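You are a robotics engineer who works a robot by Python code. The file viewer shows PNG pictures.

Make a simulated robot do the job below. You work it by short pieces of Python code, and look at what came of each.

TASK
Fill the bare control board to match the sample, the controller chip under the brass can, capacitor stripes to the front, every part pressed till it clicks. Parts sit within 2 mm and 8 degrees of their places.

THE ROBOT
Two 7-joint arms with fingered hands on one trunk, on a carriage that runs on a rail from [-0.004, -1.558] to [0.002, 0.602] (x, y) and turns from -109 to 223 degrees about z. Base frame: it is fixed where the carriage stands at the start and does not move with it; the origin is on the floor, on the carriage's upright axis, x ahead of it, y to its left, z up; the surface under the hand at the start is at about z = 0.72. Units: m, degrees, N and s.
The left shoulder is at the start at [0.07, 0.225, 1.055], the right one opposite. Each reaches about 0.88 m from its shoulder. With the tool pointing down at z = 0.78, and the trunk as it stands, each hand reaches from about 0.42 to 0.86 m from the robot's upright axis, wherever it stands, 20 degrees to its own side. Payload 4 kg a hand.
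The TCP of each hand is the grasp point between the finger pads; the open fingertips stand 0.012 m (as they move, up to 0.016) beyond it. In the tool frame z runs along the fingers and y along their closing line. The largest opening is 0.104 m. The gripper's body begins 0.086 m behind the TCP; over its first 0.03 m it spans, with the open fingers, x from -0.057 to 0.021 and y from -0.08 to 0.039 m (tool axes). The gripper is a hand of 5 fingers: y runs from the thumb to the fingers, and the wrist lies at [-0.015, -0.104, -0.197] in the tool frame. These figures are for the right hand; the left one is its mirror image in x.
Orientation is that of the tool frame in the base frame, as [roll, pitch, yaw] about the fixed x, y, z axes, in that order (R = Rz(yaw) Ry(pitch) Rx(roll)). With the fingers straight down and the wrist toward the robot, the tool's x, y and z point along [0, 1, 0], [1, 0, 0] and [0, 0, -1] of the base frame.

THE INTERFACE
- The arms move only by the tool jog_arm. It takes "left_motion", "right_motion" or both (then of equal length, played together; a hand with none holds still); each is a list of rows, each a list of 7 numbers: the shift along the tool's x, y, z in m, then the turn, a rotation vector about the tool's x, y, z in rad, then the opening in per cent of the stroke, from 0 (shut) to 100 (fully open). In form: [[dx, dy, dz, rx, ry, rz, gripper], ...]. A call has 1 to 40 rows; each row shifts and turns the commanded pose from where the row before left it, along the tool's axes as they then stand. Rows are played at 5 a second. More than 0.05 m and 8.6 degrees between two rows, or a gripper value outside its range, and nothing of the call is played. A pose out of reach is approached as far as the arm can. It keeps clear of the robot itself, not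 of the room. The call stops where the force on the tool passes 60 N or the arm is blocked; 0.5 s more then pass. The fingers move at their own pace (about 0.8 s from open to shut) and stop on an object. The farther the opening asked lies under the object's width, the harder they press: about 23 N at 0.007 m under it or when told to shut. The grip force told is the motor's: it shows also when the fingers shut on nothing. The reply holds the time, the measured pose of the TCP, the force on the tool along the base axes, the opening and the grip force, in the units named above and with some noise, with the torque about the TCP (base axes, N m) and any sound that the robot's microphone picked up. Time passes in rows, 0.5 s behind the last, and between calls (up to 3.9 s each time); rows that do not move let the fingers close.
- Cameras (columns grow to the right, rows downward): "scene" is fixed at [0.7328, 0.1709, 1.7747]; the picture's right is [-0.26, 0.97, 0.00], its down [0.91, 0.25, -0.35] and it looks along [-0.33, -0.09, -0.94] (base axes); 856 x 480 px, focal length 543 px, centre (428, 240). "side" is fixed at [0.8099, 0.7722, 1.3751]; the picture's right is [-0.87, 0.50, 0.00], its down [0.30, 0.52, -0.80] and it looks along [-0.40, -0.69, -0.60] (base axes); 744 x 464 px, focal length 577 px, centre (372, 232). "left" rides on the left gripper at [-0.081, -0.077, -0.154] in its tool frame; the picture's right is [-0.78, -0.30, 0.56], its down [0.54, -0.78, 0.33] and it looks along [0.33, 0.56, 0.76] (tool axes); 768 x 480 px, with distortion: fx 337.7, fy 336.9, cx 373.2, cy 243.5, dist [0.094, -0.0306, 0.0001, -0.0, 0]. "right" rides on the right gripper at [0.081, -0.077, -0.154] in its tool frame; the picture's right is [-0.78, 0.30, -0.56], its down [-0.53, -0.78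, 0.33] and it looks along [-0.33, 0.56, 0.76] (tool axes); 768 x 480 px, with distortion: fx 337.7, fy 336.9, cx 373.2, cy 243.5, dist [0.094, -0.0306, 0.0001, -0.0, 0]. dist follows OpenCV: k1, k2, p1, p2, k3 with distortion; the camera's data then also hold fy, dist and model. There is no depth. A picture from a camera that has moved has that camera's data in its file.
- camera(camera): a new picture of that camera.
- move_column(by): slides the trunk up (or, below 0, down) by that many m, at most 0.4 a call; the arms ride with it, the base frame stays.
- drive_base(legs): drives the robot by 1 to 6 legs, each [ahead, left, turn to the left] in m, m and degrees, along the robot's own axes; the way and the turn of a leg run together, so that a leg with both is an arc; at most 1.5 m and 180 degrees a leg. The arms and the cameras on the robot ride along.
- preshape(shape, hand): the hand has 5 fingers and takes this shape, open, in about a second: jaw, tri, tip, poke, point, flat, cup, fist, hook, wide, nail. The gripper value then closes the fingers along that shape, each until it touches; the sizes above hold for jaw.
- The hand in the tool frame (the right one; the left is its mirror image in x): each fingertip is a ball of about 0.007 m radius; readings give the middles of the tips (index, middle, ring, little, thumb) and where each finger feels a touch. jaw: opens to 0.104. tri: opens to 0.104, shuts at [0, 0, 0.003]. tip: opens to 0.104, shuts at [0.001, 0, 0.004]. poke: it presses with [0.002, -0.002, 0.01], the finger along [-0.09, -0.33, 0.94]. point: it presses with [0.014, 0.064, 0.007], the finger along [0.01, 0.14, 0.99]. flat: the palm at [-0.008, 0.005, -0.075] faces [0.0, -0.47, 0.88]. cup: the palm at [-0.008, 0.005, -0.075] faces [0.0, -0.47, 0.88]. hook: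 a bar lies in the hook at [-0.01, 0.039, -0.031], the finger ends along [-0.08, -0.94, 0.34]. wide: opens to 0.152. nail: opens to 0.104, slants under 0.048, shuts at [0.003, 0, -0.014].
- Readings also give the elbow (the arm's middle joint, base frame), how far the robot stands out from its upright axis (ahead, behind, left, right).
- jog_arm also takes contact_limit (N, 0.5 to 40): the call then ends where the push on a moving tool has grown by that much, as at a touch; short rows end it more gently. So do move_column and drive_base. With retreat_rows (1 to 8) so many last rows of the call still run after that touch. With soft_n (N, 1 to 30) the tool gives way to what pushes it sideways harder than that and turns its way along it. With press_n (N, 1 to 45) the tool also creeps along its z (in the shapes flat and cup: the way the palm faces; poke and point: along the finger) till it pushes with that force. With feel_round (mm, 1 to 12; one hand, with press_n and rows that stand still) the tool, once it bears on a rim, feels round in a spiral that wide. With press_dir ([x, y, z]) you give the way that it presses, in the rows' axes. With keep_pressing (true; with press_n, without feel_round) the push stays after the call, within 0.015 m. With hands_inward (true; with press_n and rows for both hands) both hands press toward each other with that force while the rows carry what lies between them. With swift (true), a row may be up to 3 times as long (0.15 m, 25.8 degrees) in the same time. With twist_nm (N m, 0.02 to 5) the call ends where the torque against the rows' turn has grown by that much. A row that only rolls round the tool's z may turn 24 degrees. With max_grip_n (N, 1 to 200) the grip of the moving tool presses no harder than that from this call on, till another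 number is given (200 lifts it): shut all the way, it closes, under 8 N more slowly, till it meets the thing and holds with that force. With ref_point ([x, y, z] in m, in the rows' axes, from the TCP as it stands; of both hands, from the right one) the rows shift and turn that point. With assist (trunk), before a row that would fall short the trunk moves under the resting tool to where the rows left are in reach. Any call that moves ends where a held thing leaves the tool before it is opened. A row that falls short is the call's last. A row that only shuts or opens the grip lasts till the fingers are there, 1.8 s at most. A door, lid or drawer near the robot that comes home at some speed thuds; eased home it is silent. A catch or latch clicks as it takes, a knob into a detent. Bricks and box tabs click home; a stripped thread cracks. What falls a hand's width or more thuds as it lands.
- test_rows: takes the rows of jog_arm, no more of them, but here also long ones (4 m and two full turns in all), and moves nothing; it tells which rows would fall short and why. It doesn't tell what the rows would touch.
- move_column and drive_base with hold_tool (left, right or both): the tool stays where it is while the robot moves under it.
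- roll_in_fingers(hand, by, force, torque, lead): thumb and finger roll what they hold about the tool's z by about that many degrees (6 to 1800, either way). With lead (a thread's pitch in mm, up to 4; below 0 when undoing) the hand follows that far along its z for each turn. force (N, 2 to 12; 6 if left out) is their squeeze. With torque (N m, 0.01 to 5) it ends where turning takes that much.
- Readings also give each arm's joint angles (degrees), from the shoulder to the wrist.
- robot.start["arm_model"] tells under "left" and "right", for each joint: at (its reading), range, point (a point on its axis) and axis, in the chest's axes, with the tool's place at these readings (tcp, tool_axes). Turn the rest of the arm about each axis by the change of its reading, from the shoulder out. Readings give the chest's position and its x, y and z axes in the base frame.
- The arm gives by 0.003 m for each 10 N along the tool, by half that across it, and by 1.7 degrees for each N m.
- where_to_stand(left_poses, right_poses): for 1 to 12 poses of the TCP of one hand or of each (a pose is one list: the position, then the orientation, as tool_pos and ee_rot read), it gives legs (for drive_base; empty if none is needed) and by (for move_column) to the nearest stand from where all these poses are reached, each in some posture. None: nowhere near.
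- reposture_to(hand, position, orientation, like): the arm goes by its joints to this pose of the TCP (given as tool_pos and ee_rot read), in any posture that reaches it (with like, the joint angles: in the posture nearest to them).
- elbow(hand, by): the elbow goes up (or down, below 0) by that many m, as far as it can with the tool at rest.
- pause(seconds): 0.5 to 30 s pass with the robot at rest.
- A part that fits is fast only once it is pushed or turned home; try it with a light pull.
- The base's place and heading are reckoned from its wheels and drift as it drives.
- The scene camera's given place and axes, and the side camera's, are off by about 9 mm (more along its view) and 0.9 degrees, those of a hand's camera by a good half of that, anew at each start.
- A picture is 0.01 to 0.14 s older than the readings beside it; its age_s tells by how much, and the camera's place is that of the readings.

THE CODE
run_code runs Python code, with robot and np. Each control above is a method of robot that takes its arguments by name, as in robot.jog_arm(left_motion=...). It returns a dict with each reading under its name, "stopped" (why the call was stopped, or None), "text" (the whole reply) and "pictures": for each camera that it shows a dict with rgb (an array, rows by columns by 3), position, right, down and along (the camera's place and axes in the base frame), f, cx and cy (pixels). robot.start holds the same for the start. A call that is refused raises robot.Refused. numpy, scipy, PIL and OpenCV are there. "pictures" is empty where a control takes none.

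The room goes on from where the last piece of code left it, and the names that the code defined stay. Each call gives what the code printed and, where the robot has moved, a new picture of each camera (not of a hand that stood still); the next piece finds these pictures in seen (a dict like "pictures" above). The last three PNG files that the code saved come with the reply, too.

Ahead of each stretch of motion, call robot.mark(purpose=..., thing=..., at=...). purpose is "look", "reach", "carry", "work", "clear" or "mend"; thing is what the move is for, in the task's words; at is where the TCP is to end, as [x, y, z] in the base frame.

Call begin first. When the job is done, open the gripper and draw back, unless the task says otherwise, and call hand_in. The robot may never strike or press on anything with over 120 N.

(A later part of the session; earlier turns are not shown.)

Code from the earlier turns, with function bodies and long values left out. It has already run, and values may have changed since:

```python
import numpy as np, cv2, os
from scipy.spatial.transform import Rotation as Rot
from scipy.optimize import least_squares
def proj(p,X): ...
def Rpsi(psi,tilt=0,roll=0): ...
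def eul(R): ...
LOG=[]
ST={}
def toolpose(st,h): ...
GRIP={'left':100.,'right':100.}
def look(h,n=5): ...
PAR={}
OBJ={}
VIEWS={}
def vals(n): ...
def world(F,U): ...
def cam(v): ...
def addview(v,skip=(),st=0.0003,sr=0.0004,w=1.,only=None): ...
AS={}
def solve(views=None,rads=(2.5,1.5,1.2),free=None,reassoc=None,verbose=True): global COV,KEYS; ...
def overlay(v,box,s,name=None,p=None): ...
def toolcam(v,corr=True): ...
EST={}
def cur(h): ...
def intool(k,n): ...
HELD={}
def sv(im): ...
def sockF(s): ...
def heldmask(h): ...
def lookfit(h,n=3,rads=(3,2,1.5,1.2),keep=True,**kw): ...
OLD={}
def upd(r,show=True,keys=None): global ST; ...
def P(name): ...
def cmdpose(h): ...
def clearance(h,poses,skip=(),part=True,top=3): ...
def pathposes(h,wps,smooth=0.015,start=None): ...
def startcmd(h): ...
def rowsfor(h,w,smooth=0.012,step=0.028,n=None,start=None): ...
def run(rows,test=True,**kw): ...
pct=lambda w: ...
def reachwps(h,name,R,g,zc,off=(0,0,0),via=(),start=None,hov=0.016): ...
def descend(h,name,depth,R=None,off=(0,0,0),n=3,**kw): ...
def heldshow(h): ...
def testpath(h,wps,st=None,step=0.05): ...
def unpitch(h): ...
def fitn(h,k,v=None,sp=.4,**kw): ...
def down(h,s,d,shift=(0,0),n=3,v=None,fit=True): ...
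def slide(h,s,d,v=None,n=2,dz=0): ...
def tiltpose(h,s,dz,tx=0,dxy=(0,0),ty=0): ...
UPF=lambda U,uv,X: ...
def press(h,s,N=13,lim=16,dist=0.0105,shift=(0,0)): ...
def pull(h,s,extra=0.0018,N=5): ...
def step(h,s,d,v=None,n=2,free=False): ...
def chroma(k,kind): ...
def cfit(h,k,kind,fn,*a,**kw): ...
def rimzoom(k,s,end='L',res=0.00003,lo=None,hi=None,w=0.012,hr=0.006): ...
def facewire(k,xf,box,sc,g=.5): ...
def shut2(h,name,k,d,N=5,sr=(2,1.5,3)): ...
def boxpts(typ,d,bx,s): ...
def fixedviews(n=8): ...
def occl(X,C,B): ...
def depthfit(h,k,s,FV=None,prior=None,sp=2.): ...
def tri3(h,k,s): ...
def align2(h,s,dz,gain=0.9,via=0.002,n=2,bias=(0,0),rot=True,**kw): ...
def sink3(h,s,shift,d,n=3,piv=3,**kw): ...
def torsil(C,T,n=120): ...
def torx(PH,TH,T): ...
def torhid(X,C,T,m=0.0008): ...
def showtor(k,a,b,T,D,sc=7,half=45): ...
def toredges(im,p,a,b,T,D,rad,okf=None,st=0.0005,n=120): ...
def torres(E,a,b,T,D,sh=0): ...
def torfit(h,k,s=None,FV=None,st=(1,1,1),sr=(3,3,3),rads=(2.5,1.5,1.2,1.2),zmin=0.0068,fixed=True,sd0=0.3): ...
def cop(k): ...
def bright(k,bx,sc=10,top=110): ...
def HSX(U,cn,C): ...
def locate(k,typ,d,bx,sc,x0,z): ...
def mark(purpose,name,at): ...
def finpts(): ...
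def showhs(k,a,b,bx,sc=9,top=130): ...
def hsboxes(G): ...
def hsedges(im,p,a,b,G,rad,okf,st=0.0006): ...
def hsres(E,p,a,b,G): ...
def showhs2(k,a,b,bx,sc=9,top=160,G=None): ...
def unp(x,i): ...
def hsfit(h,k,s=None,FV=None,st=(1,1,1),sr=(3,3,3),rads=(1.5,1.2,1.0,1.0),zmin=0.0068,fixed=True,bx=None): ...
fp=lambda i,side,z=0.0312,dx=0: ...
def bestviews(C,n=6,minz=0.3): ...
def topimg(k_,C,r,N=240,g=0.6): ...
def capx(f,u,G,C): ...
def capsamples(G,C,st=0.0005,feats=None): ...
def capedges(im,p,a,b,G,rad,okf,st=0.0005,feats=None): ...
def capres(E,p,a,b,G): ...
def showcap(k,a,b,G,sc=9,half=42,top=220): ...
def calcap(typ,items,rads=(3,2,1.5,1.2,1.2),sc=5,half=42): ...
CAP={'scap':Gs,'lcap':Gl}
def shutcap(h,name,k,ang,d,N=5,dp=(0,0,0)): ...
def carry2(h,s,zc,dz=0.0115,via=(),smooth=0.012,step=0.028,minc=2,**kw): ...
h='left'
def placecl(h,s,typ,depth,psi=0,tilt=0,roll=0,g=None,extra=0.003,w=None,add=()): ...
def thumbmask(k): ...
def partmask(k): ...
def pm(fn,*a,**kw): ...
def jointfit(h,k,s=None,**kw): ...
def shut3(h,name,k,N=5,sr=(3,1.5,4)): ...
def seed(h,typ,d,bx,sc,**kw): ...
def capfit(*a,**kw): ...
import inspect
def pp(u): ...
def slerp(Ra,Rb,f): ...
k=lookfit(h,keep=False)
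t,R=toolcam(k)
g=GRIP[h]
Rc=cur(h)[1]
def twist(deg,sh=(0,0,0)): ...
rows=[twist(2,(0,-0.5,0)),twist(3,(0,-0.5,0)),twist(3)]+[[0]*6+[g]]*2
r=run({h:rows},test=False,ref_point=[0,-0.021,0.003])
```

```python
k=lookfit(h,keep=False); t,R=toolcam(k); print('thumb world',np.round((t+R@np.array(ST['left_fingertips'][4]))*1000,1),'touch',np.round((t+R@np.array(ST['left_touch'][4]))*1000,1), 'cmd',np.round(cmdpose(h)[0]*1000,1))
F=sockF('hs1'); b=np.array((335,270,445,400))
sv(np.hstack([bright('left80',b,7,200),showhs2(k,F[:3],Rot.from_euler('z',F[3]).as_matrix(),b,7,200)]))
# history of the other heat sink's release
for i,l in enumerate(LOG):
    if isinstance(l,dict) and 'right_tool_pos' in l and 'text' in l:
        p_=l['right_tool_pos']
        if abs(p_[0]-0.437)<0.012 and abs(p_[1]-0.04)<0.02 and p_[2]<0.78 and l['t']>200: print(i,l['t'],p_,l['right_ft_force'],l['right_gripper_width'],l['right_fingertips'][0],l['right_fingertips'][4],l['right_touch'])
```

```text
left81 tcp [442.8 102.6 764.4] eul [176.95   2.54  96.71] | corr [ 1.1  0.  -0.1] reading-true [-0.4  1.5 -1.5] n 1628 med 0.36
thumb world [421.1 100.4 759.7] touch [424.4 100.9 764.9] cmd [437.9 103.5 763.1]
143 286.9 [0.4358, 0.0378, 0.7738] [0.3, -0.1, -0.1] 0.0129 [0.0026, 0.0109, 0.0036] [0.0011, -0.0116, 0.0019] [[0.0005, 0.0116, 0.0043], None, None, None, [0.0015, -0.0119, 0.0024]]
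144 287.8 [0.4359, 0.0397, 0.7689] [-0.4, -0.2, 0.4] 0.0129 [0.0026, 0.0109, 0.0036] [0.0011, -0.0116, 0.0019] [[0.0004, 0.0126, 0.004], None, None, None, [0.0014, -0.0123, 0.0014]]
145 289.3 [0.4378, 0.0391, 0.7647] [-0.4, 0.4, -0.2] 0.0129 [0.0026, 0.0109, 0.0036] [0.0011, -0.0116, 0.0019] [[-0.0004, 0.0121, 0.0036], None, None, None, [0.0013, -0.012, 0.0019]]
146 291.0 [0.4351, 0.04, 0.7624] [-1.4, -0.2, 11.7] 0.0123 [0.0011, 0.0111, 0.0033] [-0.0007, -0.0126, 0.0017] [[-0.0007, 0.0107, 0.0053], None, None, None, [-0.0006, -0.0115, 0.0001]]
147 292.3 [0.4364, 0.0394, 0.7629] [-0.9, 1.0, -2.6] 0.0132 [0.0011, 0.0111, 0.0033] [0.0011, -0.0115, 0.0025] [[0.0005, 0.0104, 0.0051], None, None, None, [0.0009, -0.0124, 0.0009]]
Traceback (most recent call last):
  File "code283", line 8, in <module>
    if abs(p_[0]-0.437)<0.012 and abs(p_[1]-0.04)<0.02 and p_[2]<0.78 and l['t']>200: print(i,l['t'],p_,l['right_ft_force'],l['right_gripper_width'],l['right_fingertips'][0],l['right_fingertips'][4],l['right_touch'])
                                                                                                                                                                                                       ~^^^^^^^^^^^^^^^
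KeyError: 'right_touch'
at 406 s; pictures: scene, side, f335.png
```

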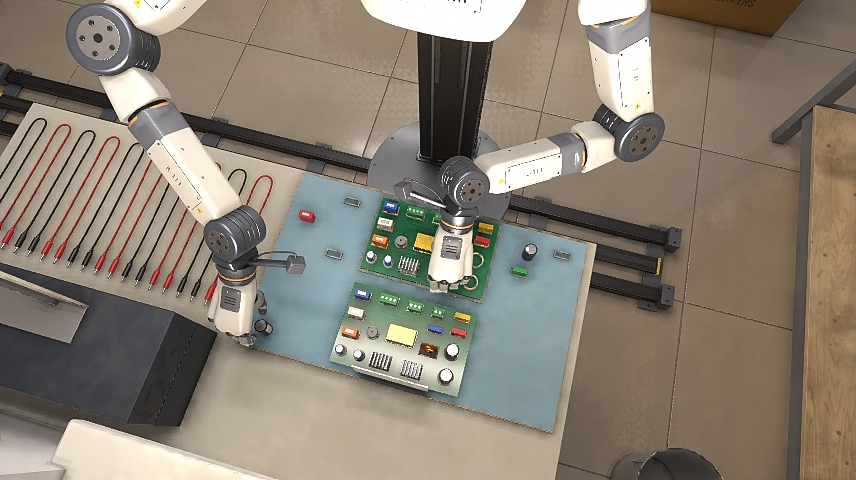

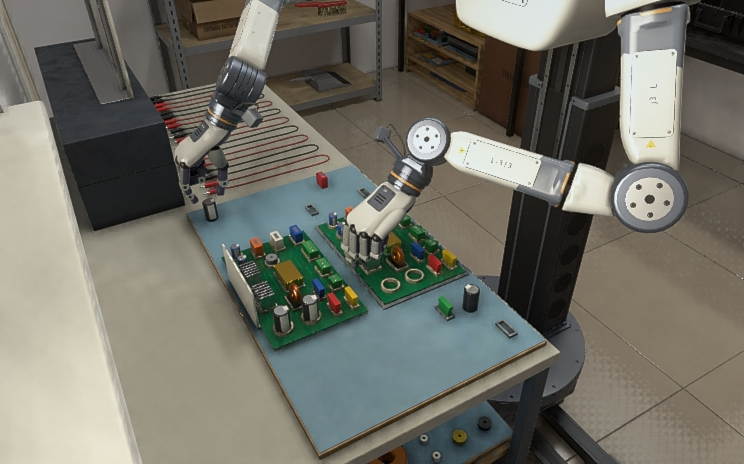

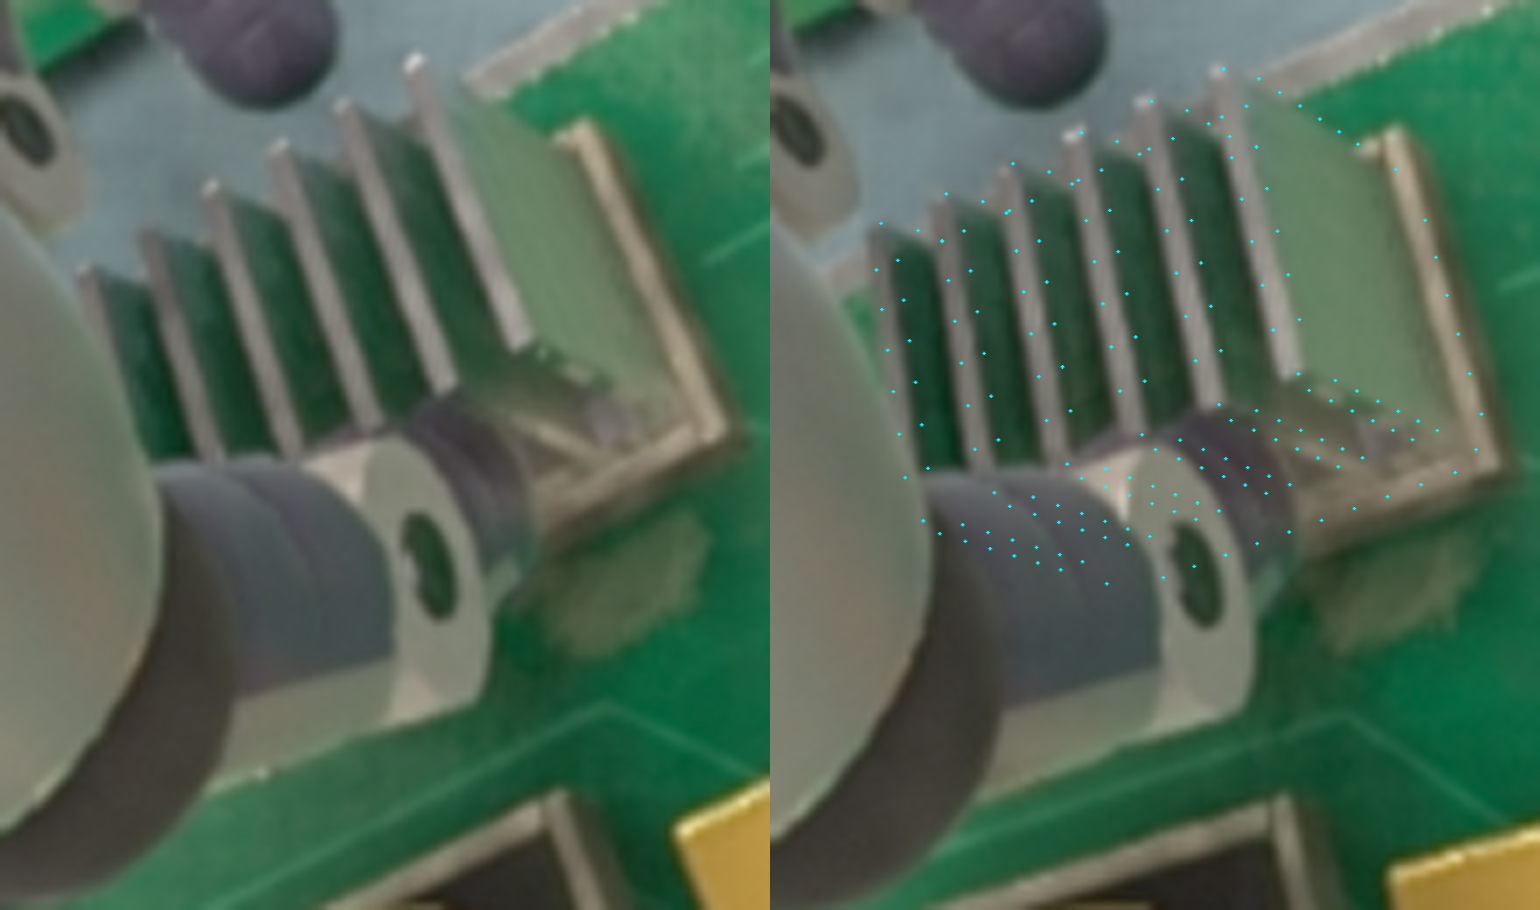

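```python
l=LOG[148]; print({q:l.get(q) for q in ['t','right_tool_pos','right_ft_force','right_gripper_width','right_fingertips','right_touch']})
Rc=cur(h)[1]; mark('mend','hsL',cur(h)[0]+[-0.005,-0.004,0])
rows=[twist(-4,(0,-0.3,0))]*4+[[0]*6+[g]]*2
r=run({h:rows},test=False,ref_point=[0,-0.021,0.003]); print(r['left_ft_force'], r.get('left_touch'),r['left_ft_torque'])
k=lookfit(h,keep=False); t,R=toolcam(k); print('thumb world',np.round((t+R@np.array(ST['left_fingertips'][4]))*1000,1), 'cmd',np.round(cmdpose(h)[0]*1000,1))
```

```text
{'t': 294.6, 'right_tool_pos': [0.4355, 0.039, 0.7645], 'right_ft_force': [0.0, -0.1, 0.8], 'right_gripper_width': 0.0322, 'right_fingertips': [[0.0, 0.0242, 0.0039], [-0.0084, -0.0043, -0.0482], [-0.0247, -0.0073, -0.0553], [-0.036, -0.0081, -0.0622], [-0.0001, -0.0251, 0.003]], 'right_touch': None}
t 407.6 | left pos [0.4423, 0.0965, 0.7643] rot [177.1, 2.7, 80.6] F [10.25, -3.95, -0.12] w 0.028 gf 0.1 tips [0.0002, 0.021, 0.0036] [0.0017, -0.0226, 0.0022] touch [None, None, None, None, [0.0017, -0.0185, -0.0027]] || left joints allow a turn about the tool's z of: [250.0, -90.0]
[10.8, -2.9, 0.2] [None, None, None, None, [0.0017, -0.0185, -0.0027]] [0.07, -0.04, 0.02]
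left82 tcp [442.5  95.8 764.4] eul [177.15   2.74  80.64] | corr [ 0.1 -0.1 -0. ] reading-true [-0.2  0.7 -0.1] n 1693 med 0.31
thumb world [420.6 100.9 761. ] cmd [438.3  96.7 763.1]
at 408 s; pictures: scene, left, side
```

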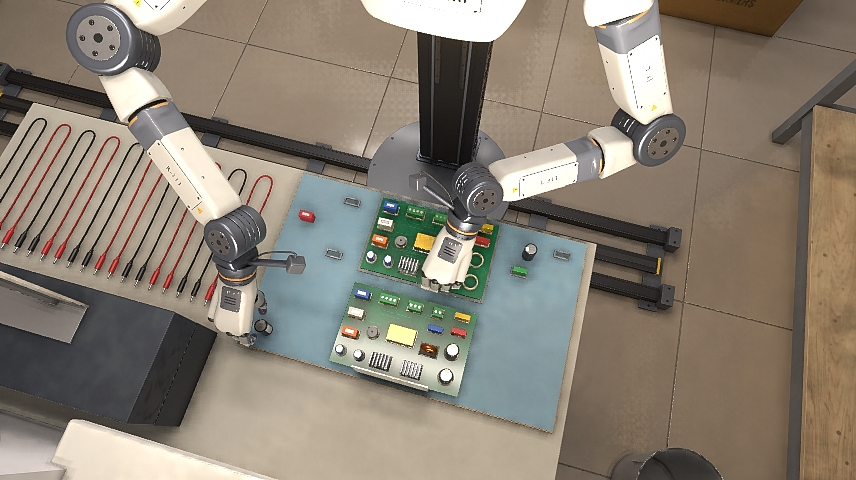

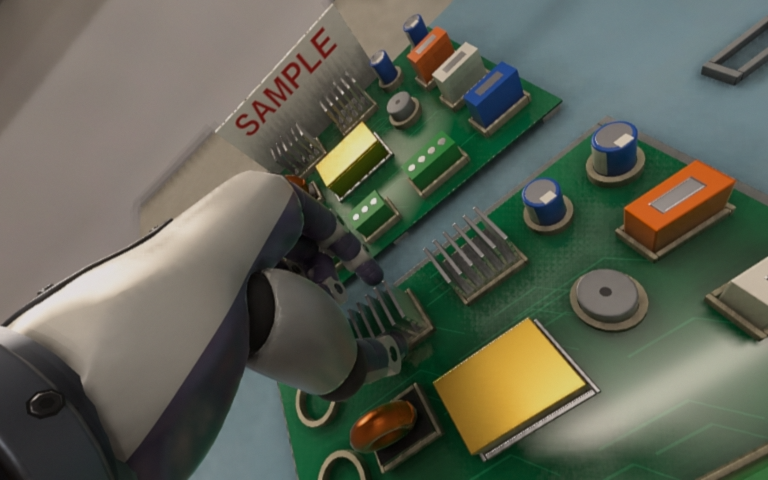

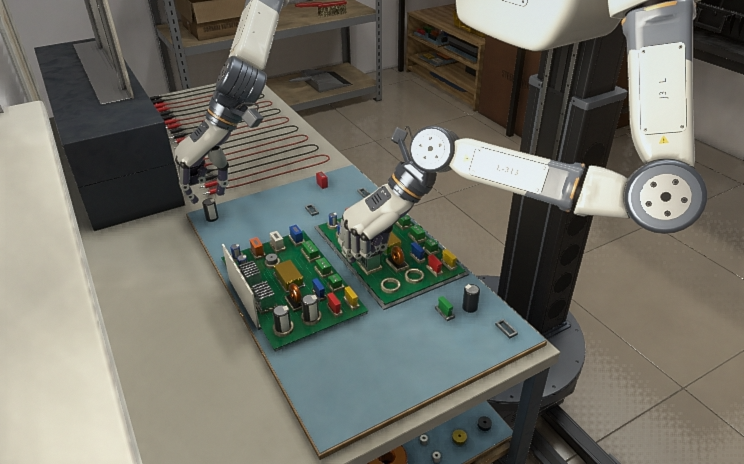

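```python
Rc=cur(h)[1]; mark('mend','hsL',cur(h)[0]+[-0.006,0.007,0])
rows=[twist(4,(-0.5,0,0.1))]*4+[twist(4)]+[[0]*6+[g]]*2
r=run({h:rows},test=False,ref_point=[0,-0.021,0.003]); print(r['left_ft_force'], r.get('left_touch'),r['left_ft_torque'])
k=lookfit(h,keep=False); t,R=toolcam(k); print('thumb world',np.round((t+R@np.array(ST['left_fingertips'][4]))*1000,1), 'cmd',np.round(cmdpose(h)[0]*1000,1))
```

```text
t 409.1 | left pos [0.4342, 0.1033, 0.7638] rot [177.5, 2.3, 100.7] F [-0.13, 0.27, 0.19] w 0.0293 gf 0.1 tips [0.0002, 0.021, 0.0036] [-0.0001, -0.0218, 0.0034] touch None || left joints allow a turn about the tool's z of: [270.0, -70.0]
[0.0, -0.9, 0.3] None [0.0, 0.0, 0.01]
left83 tcp [435.3 102.9 763.1] eul [177.56   2.43 100.74] | corr [-0.1 -0.4 -0.1] reading-true [-1.1  0.4  0.7] n 1675 med 0.37
thumb world [414.1  98.6 758.7] cmd [435.2 104.  763.6]
at 409 s; pictures: scene, left, side
```

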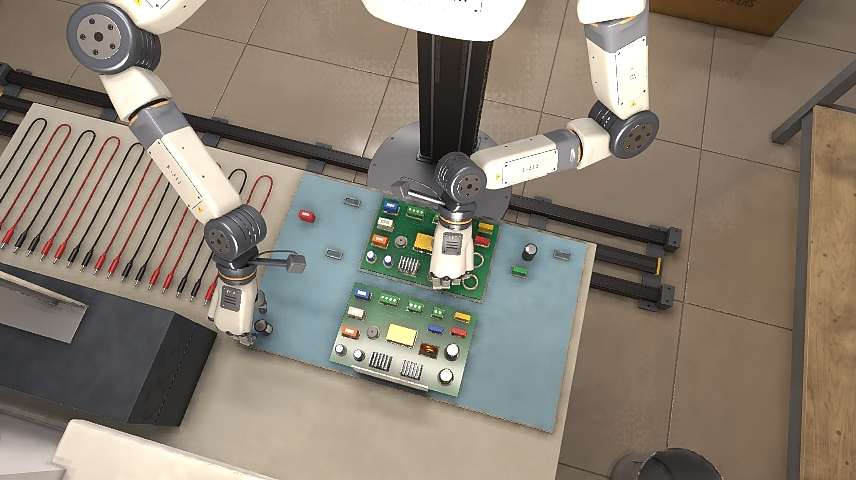

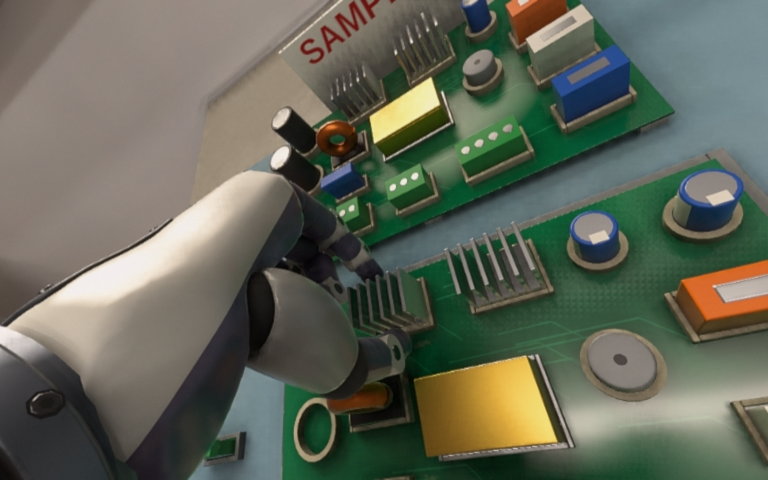

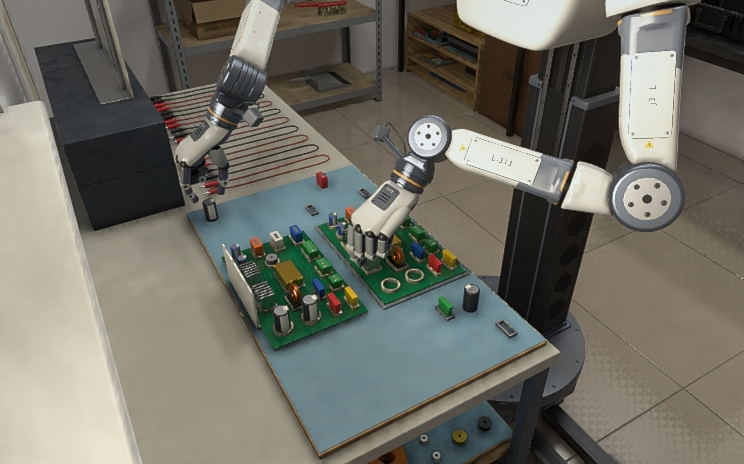

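```python
print([(i,[x for x in l['text'].split('\n') if 'heard' in x]) for i,l in enumerate(LOG) if i>200 and 'heard' in l.get('text','')])
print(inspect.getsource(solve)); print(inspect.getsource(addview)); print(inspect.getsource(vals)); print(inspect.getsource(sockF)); print(OBJ['B_lcapA']); print([n for n in OBJ]); print(list(VIEWS))
```

```text
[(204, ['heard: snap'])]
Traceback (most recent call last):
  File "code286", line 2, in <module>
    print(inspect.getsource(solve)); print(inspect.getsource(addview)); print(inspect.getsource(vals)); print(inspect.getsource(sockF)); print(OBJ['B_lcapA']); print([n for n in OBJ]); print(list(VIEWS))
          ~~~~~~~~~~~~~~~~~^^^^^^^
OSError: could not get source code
at 409 s; pictures: none, as the robot has not moved
```

```python
print(OBJ['S_lcapA']['F'],OBJ['bboard']['F'],OBJ['ki_lcapA']['F'],OBJ['B_tor.ring']['F'])
def isboard(n): return n.startswith(('B_','ki_','ko_')) or n=='bboard'
def boardshift(k,dof=(0,1,5)):
    A=AS[k]; p0=cam(k); c=np.array([0.385,0.05,0.741]); C=p0['position']
    X=[world(vals(a['n']),a['U']) for a in A]; isb=np.concatenate([[isboard(a['n'])]*len(a['U']) for a in A]); X=np.vstack(X); Q=np.vstack([a['q'] for a in A]); N=np.vstack([a['nr'] for a in A]); W=np.concatenate([a['w']*np.ones(len(a['U'])) for a in A])
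    def f(x):
        d=np.zeros(6); d[list(dof)]=x[6:]
        Y=X.copy(); Y[isb]=(Y[isb]-c)@Rot.from_rotvec(d[3:]).as_matrix().T+c+d[:3]
        Y=(Y-C)@Rot.from_rotvec(x[3:6]).as_matrix().T+C+x[:3]
        return np.r_[((proj(p0,Y)-Q)*N).sum(1)*W/0.3,x[:3]/0.001,x[3:6]/0.002]
    o=least_squares(f,np.zeros(6+len(dof)),x_scale=1e-3,loss='cauchy'); d=np.zeros(6); d[list(dof)]=o.x[6:]
    print(k,'board shift mm',np.round(d[:3]*1000,2),'deg',np.round(np.degrees(d[3:]),2),'med',np.round(np.median(np.abs(o.fun[:-6]*.3/np.maximum(W,1e-6))),2), isb.sum(),(~isb).sum()); return d
for kk in ['left74','left77','left78','left79','left80','left81','left82','left83']:
    if kk in AS: boardshift(kk)
for kk in ['left77','left82','left83']: boardshift(kk,(0,1,2,3,4,5))
```

```text
[{'k_lcapA.x': 1.0, 's.dx': 1.0}, {'k_lcapA.y': 1.0, 's.dy': 1.0}, {'z.sample': 1.0}, {'board.a': 1.0}, {'lcap.L': 1.0}, {'lcap.L': 1.0}, {'lcap.H': 1.0}] [{'sb.x': 1.0, 's.dx': -1}, {'sb.y': 1.0, 's.dy': -1}, {'z.board': 1.0, 1: -0.002}, {'board.a': 1.0}, {'b.L': 1.0}, {'b.W': 1.0}, {1: 0.002}] [{'k_lcapA.x': 1.0}, {'k_lcapA.y': 1.0}, {'z.board': 1.0}, {'board.a': 1.0}, {'lcap.L': 1.0, 'lcap.gl': 1.0}, {'lcap.L': 1.0, 'lcap.gl': 1.0}, {'rim.h': 1.0}] [{'k_tor.x': 1.0}, {'k_tor.y': 1.0}, {'z.board': 1.0, 'tor.H': 1.0, 'b_tor.z': 1.0}, {'board.a': 1.0}, {1: 0.034}, {1: 0.011}, {1: 0.032}]
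left74 board shift mm [-0.05  0.21  0.  ] deg [ 0.    0.   -0.02] med 0.21 930 685
left77 board shift mm [-0.08  0.19  0.  ] deg [ 0.    0.   -0.01] med 0.2 900 669
left78 board shift mm [-0.06  0.42  0.  ] deg [0.   0.   0.02] med 0.21 909 652
left79 board shift mm [-0.48  0.46  0.  ] deg [0. 0. 0.] med 0.21 941 669
left80 board shift mm [-0.47  0.5   0.  ] deg [0. 0. 0.] med 0.21 957 673
left81 board shift mm [-0.45  0.53  0.  ] deg [0.   0.   0.01] med 0.23 879 749
left82 board shift mm [-0.42  0.4   0.  ] deg [0.   0.   0.03] med 0.21 1050 643
left83 board shift mm [-0.5   0.55  0.  ] deg [0.   0.   0.02] med 0.26 933 742
left77 board shift mm [-0.1   0.17  0.14] deg [ 0.02  0.17 -0.  ] med 0.2 900 669
left82 board shift mm [-0.5   0.5   0.23] deg [-0.04  0.11 -0.  ] med 0.21 1050 643
left83 board shift mm [-0.56  0.57  0.22] deg [0.02 0.08 0.01] med 0.25 933 742
at 409 s; pictures: none, as the robot has not moved
```

```python
DB=np.array([-0.00048,0.00052])
for q in list(PAR):
    if q.startswith('k_') and q.endswith('.x'): PAR[q]+=DB[0]
    if q.startswith('k_') and q.endswith('.y'): PAR[q]+=DB[1]
PAR['s.dx']-=DB[0]; PAR['s.dy']-=DB[1]
print([q for q in PAR if q.startswith(('can','chip','k_can','k_chip'))], OBJ['B_can']['F'][:2],OBJ['ko_can']['F'][:2])
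def lookfit(h,n=3,rads=(3,2,1.5,1.2),keep=True,**kw):
    k=look(h,n); addview(k,**kw)
    if h in HELD: VIEWS[k]['mask']|=heldmask(h)
    solve(views=[k],rads=rads,free=lambda q:q.startswith(k+'.'),verbose=False)
    A=AS[k]; p=cam(k); rs=np.concatenate([((proj(p,world(vals(a['n']),a['U']))-a['q'])*a['nr']).sum(1) for a in A])
    EST[h]=k; t,R=toolcam(k); t0,R0=toolcam(k,False)
    print(k,'tcp',np.round(t*1000,1),'eul',np.round(eul(R),2),'| corr',np.round((t-t0)*1000,1),'reading-true',np.round((toolpose(ST,h)[0]-t)*1000,1),'n',len(rs),'med',np.round(np.median(np.abs(rs)),2))
    if not keep: OLD[k]=VIEWS.pop(k)
    return k
k=lookfit(h,keep=False); boardshift(k)
t,R0=cur(h); xy,zb,zt,a,typ=P('lcapL'); S=sockF('lcapA')
for psi in (45,60,75,90):
    R=Rpsi(psi); R2=Rpsi(psi-103.6)
    w=[(np.r_[t[:2],0.80],R0,None),(np.r_[xy,0.805],R,None),(np.r_[xy,zt-0.009],R,None),(np.r_[xy,0.80],R,None),(np.r_[S[:2],0.80],R2,None),(np.r_[S[:2],0.771],R2,None)]
    print(psi,end=' '); testpath(h,w); placecl(h,'lcapA','lcap',0.012,psi-103.6,extra=0.005)
```

```text
['chip.L', 'chip.H', 'chip.gl', 'chip.W', 'chip.gw', 'can.L', 'can.H', 'can.gl', 'can.W', 'can.gw', 'canrim.h', 'k_chip.x', 'k_chip.y'] [{'k_chip.x': 1.0}, {'k_chip.y': 1.0}] [{'k_chip.x': 1.0}, {'k_chip.y': 1.0}]
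left84 tcp [434.9 103.4 763.3] eul [177.49   2.48 100.64] | corr [-0.5  0.   0.1] reading-true [-0.7 -0.1  0.5] n 1706 med 0.26
left84 board shift mm [-0.05  0.06  0.  ] deg [0.   0.   0.03] med 0.25 935 771
45 every row is in reach
left fingertips at the last pose, as now bent (base frame): [[0.397, 0.148, 0.766], [0.392, 0.174, 0.818], [0.404, 0.185, 0.825], [0.413, 0.192, 0.832], [0.375, 0.185, 0.767]]
lcapA depth 0.012 psi -58.599999999999994 tilt 0 roll 0 clearance left [(-5.1, 'B_tor.ring', (0, 2)), (17.8, 'B_red.top', (0, 6))]
    open: clearance left [(-5.3, 'B_tor.ring', (0, 1)), (15.4, 'B_red.top', (0, 6))]
60 every row is in reach
left fingertips at the last pose, as now bent (base frame): [[0.402, 0.152, 0.766], [0.39, 0.176, 0.818], [0.399, 0.19, 0.825], [0.406, 0.198, 0.832], [0.371, 0.182, 0.767]]
lcapA depth 0.012 psi -43.599999999999994 tilt 0 roll 0 clearance left [(-0.8, 'B_tor.ring', (0, 2)), (14.2, 'B_red.top', (0, 6))]
    open: clearance left [(1.5, 'B_tor.ring', (0, 2)), (10.7, 'B_red.top', (0, 6))]
75 every row is in reach
left fingertips at the last pose, as now bent (base frame): [[0.405, 0.156, 0.766], [0.387, 0.176, 0.818], [0.392, 0.192, 0.825], [0.397, 0.202, 0.832], [0.367, 0.177, 0.767]]
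lcapA depth 0.012 psi -28.599999999999994 tilt 0 roll 0 clearance left [(6.2, 'B_tor.ring', (0, 2)), (11.5, 'B_red.top', (0, 6))]
    open: clearance left [(7.3, 'B_red.top', (0, 6)), (8.6, 'B_tor.ring', (0, 2))]
90 every row is in reach
left fingertips at the last pose, as now bent (base frame): [[0.407, 0.161, 0.766], [0.385, 0.176, 0.818], [0.386, 0.192, 0.825], [0.387, 0.203, 0.832], [0.365, 0.172, 0.767]]
lcapA depth 0.012 psi -13.599999999999994 tilt 0 roll 0 clearance left [(9.8, 'B_red.top', (0, 6)), (13.2, 'B_tor.ring', (0, 2))]
    open: clearance left [(5.1, 'B_red.top', (0, 6)), (11.0, 'B_red', (0, 6))]
at 409 s; pictures: scene, side
```

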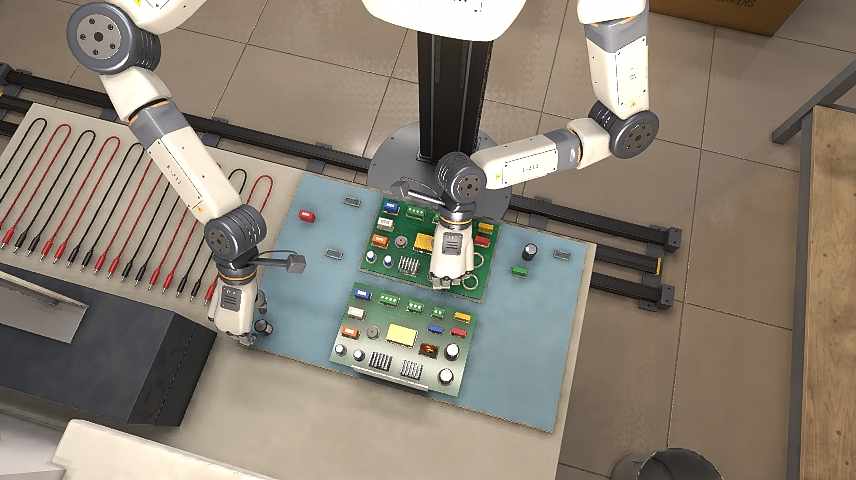

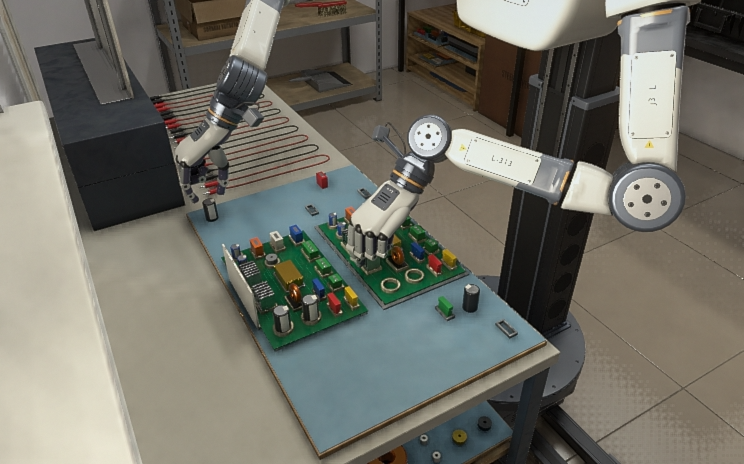

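```python
R=Rpsi(80); st=startcmd(h); t,R0=st
w=reachwps(h,'lcapL',R,pct(0.037),0.808,start=st,hov=0.016)
w=[(t+[0.001,0,0.004],R0,None),(t+[0.0015,0,0.036],R0,None)]+w[1:]
ps=pathposes(h,w,0.010,st); c=clearance(h,ps[6:],skip=['B_hs1']); clearance(h,[p_ for p_ in ps if p_[0][2]>0.785])
rows=rowsfor(h,w,0.010,start=st); print(len(rows),[np.round(r_[:3],4) for r_ in rows[:3]], np.round(rows[0][6],1),np.round(rows[1][6],1),np.round(rows[2][6],1))
```

```text
clearance left [(10.7, 'B_tor.ring', (6, 6)), (10.8, 'P_lcapL', (44, 0)), (30.9, 'B_red.top', (26, 6))]
clearance left [(7.6, 'B_hs1', (0, 6)), (10.7, 'B_tor.ring', (9, 6)), (10.8, 'P_lcapL', (47, 0))]
15 [array([-0.0006,  0.0014, -0.0114]), array([-0.0002,  0.0009, -0.0136]), array([ 0.0041, -0.001 , -0.0104])] 26.0 26.0 26.3
at 409 s; pictures: scene, side
```

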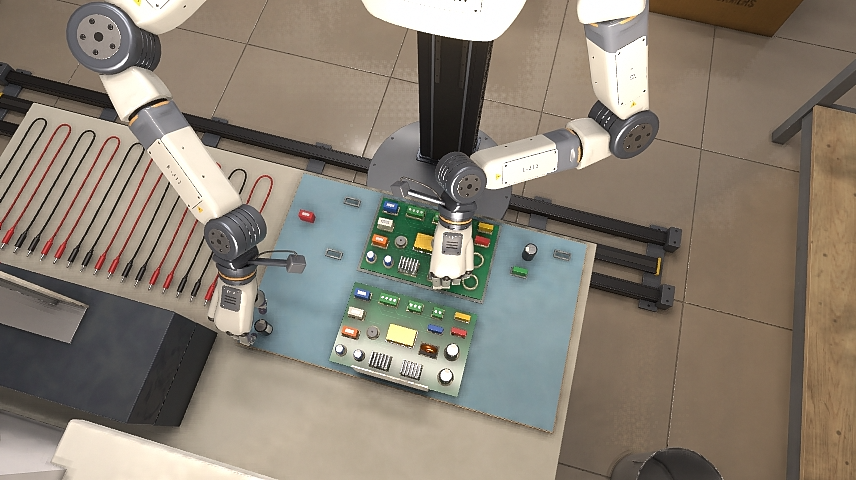

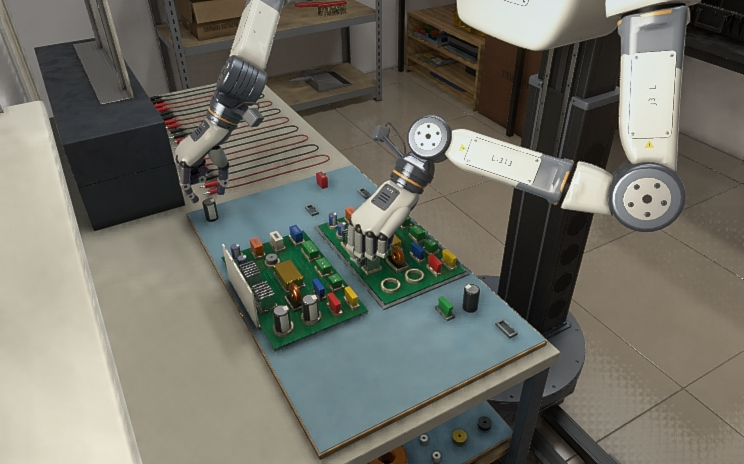

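```python
mark('reach','lcapL',w[-1][0]); g=pct(0.037)
r=run({h:rows+[[0]*6+[g]]},max_grip_n=5)
k=lookfit(h); print('top in tool',intool(k,'P_lcapL')); sv(overlay(k,(300,210,490,400),5))
F=vals('P_lcapL')
```

```text
t 412.6 | left pos [0.3448, 0.2663, 0.7897] rot [-179.9, 0.4, 169.5] F [-0.4, -1.1, 0.7] w 0.0357 gf 0.0 tips [0.0, 0.0246, 0.0038] [-0.0001, -0.0265, 0.0025] touch None || left joints allow a turn about the tool's z of: [130.0, -20.0]
left85 tcp [345.5 265.9 789.2] eul [-179.83    0.48  169.49] | corr [-0.3 -0.9 -0.5] reading-true [-0.7  0.4  0.5] n 433 med 0.33
top in tool (array([ 2. , -0.1, 15.4]), np.float64(-169.5))
at 413 s; pictures: scene, left, side, f336.png
```

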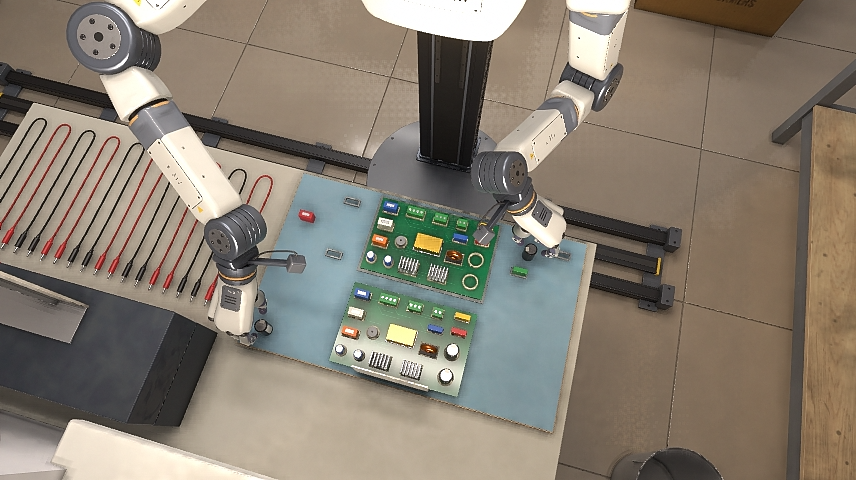

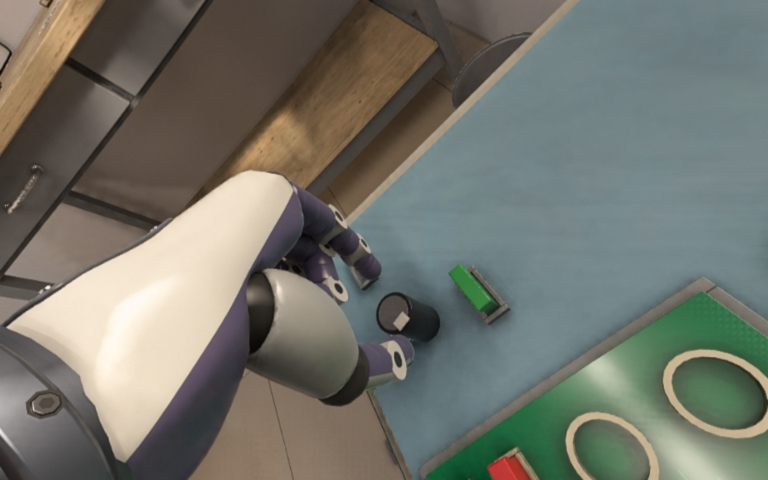

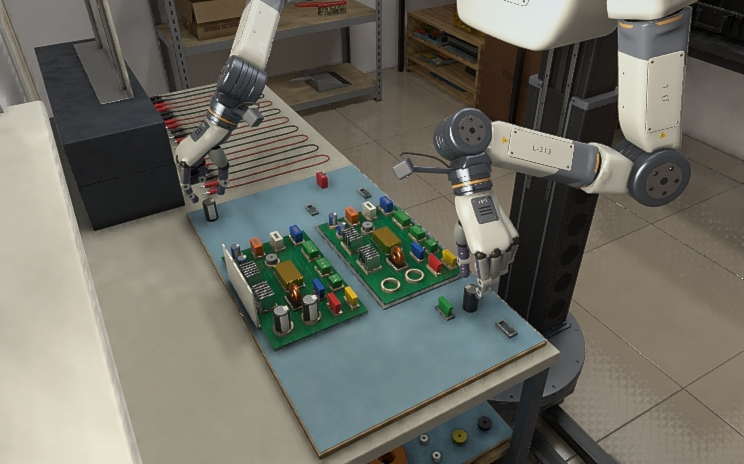

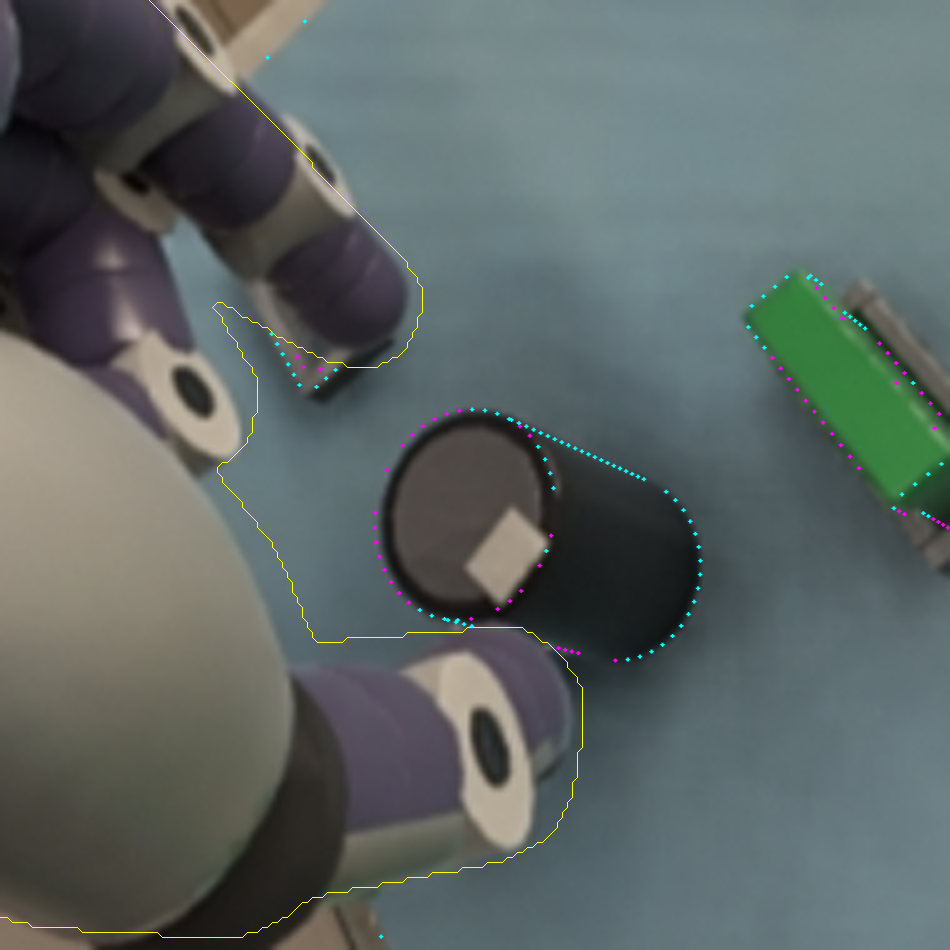

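```python
def standcap(h,name,k,ang):
    t,R=toolcam(k); F=vals('P_'+name); old=HELD.get(h)
    HELD[h]=dict(name=name,typ='lcap',p=R.T@(F[:3]-t),R=R.T@Rot.from_euler('z',ang,degrees=True).as_matrix()); H=HELD[h]; H['R0']=H['R'].copy(); H['flip']=0
    im=capfit(h,k,st=(1,1,.3),sr=(.3,.3,6),rads=(3,2.5,1.5,1.2,1.2),zmin=-0.02)
    b=t+R@H['p']; Rw=R@H['R']; a=eul(Rw)[2]; top=H['p']+H['R']@[0,0,CAP['lcap']['H']]
    print('bottom world',np.round(b*1000,2),'vs model',np.round((b-F[:3])*1000,2),'tilt',np.round(eul(Rw)[:2],1),'yaw',round(a,1),'top in tool',np.round(top*1000,2)); HELD.pop(h); sv(im); return b-F[:3],a,top
dL,aL,topL=standcap(h,'lcapL',k,103.6)
```

```text
capfit d [-0.11  0.06 -0.22] [ 0.4 -0.1  0.3] dR -0.18 sd [0.1  0.09 0.14] [0.1 0.1 0.8] {'h': 381, 'scene': 177, 'side': 128} med 0.16
held lcapL bottom [ 2.16 -0.28 55.71] turned since grasp (part axes) [ 0.1  0.4 -0.3]
bottom world [343.75 265.78 733.52] vs model [ 0.1  -0.32  0.22] tilt [0.1 0.4] yaw 103.3 top in tool [ 1.87 -0.12 15.99]
at 413 s; pictures: f337.png
```

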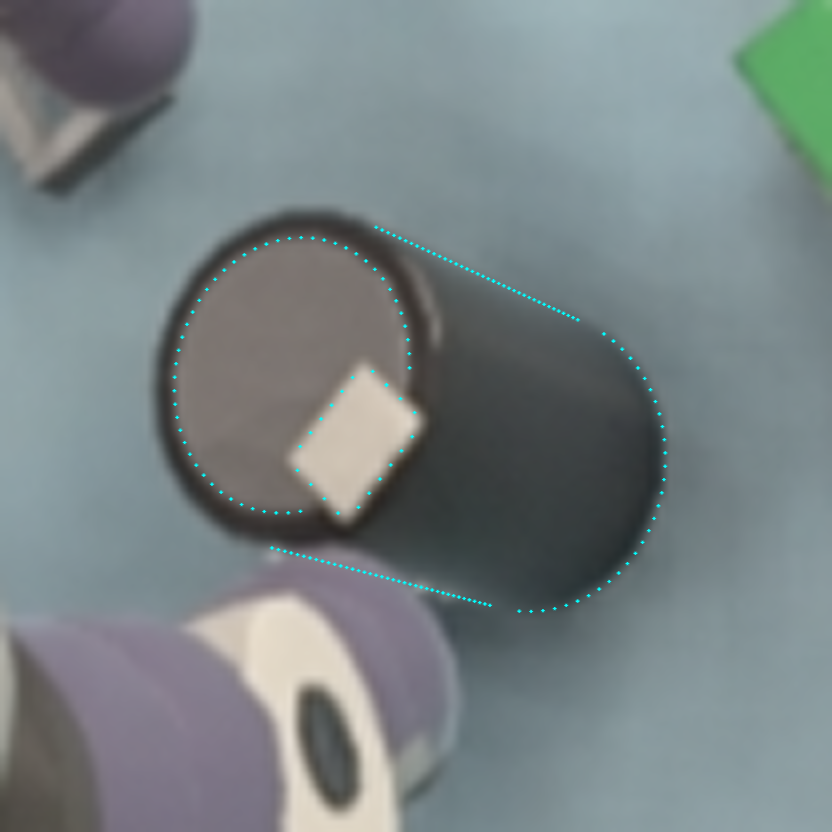

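```python
descend(h,'lcapL',0.0138,R=Rpsi(79.5),off=np.r_[dL[:2],0],contact_limit=2.5)
k=lookfit(h,keep=False); dL,aL,topL=standcap(h,'lcapL',k,103.3)
```

```text
clearance left [(18.1, 'mat', (50, 6)), (32.2, 'P_greenf.top', (50, 0)), (35.0, 'P_greenf', (50, 0))]
t 414.1 | left pos [0.3433, 0.2656, 0.7615] rot [179.9, -0.3, 169.6] F [0.4, 0.6, 0.4] w 0.0357 gf 0.0 tips [0.0, 0.0246, 0.0038] [-0.0001, -0.0265, 0.0025] touch None || left joints allow a turn about the tool's z of: [130.0, -30.0]
left86 tcp [343.4 265.5 762.9] eul [ 1.7993e+02 -1.5000e-01  1.6951e+02] | corr [-0.1 -0.5  0.2] reading-true [-0.1  0.1 -1.4] n 422 med 0.36
capfit d [-0.06 -0.12 -0.13] [ 0.5  0.1 -0.1] dR -0.13 sd [0.08 0.07 0.14] [0.1 0.1 0.7] {'h': 450, 'scene': 162, 'side': 98} med 0.18
held lcapL bottom [-0.22  0.28 29.51] turned since grasp (part axes) [0.3 0.4 0.1]
bottom world [343.59 265.77 733.43] vs model [-0.05 -0.33  0.13] tilt [0.3 0.4] yaw 103.4 top in tool [ -0.19   0.65 -10.2 ]
at 414 s; pictures: scene, left, side, f338.png
```

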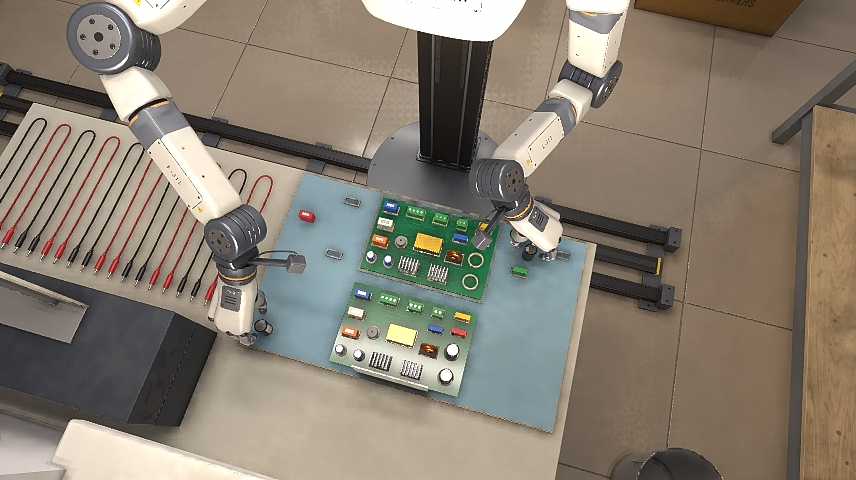

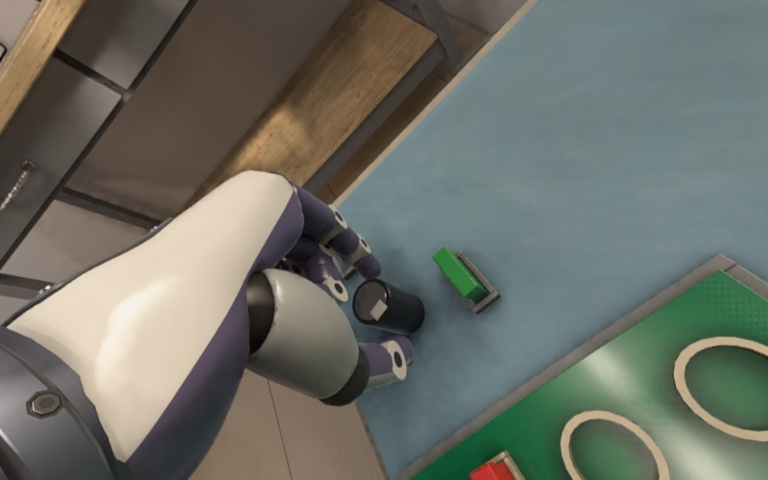

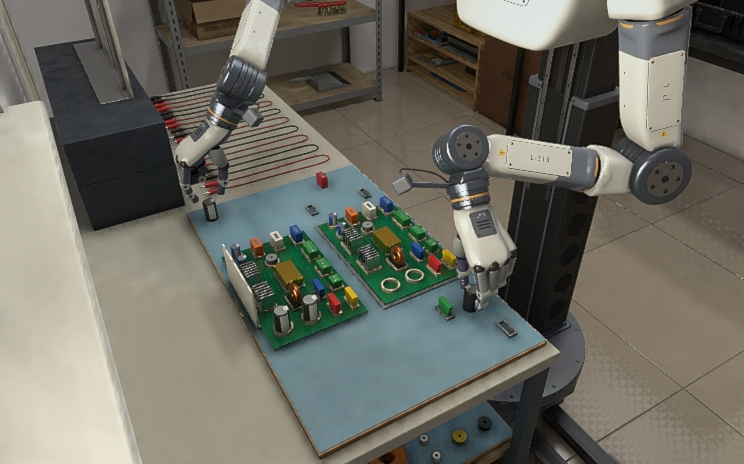

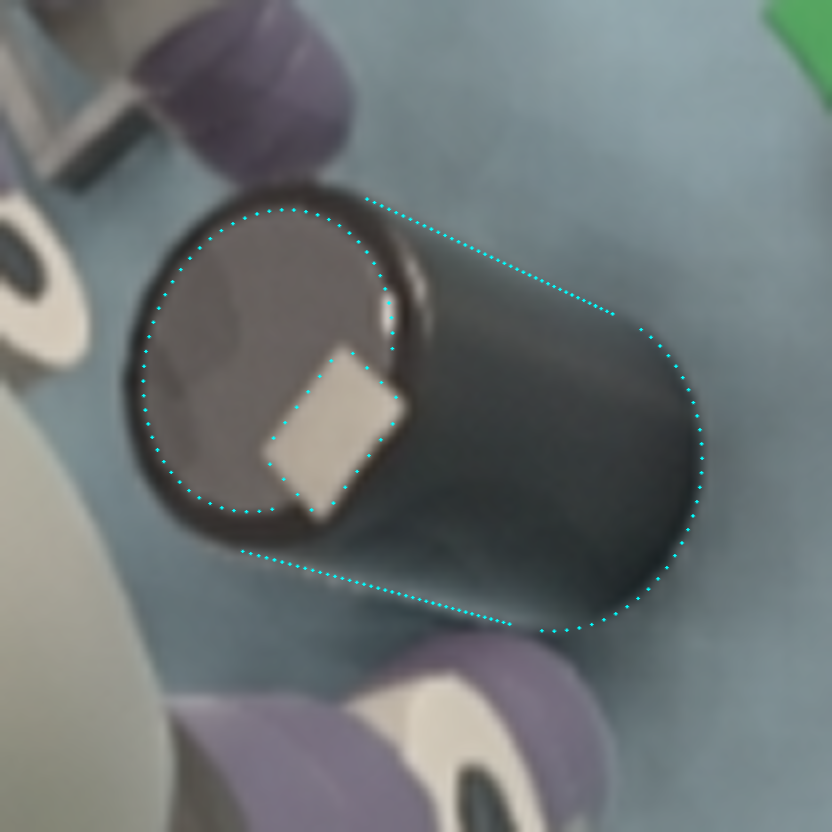

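```python
k=shutcap(h,'lcapL',k,103.4,(0,0,0),8,dp=np.r_[dL[:2],0]*1000)
```

```text
held lcapL bottom [-0.21  0.61 29.64] turned since grasp (part axes) [0. 0. 0.]
t 415.2 | left pos [0.3432, 0.2657, 0.7615] rot [179.9, -0.3, 169.5] F [0.14, -0.2, -0.02] w 0.0224 gf 8.0 tips [-0.0008, 0.0166, 0.0038] [0.0006, -0.0183, 0.0031] touch [[0.0002, 0.0125, 0.0045], None, None, None, [-0.002, -0.0132, 0.0035]] || left joints allow a turn about the tool's z of: [130.0, -30.0]
left87 tcp [343.3 265.6 763. ] eul [ 1.7993e+02 -1.7000e-01  1.6948e+02] | corr [-0.  -0.5  0.3] reading-true [-0.1  0.1 -1.5] n 331 med 0.34
capfit d [-0.32  0.07 -0.44] [ 0.9 -0.5 -1.2] dR -0.25 sd [0.09 0.07 0.14] [0.1 0.2 0.7] {'h': 339, 'scene': 120, 'side': 99} med 0.16
held lcapL bottom [-0.74 -0.04 29.2 ] turned since grasp (part axes) [-0.1  1.   1.2]
at 415 s; pictures: scene, left, side, f339.png
```

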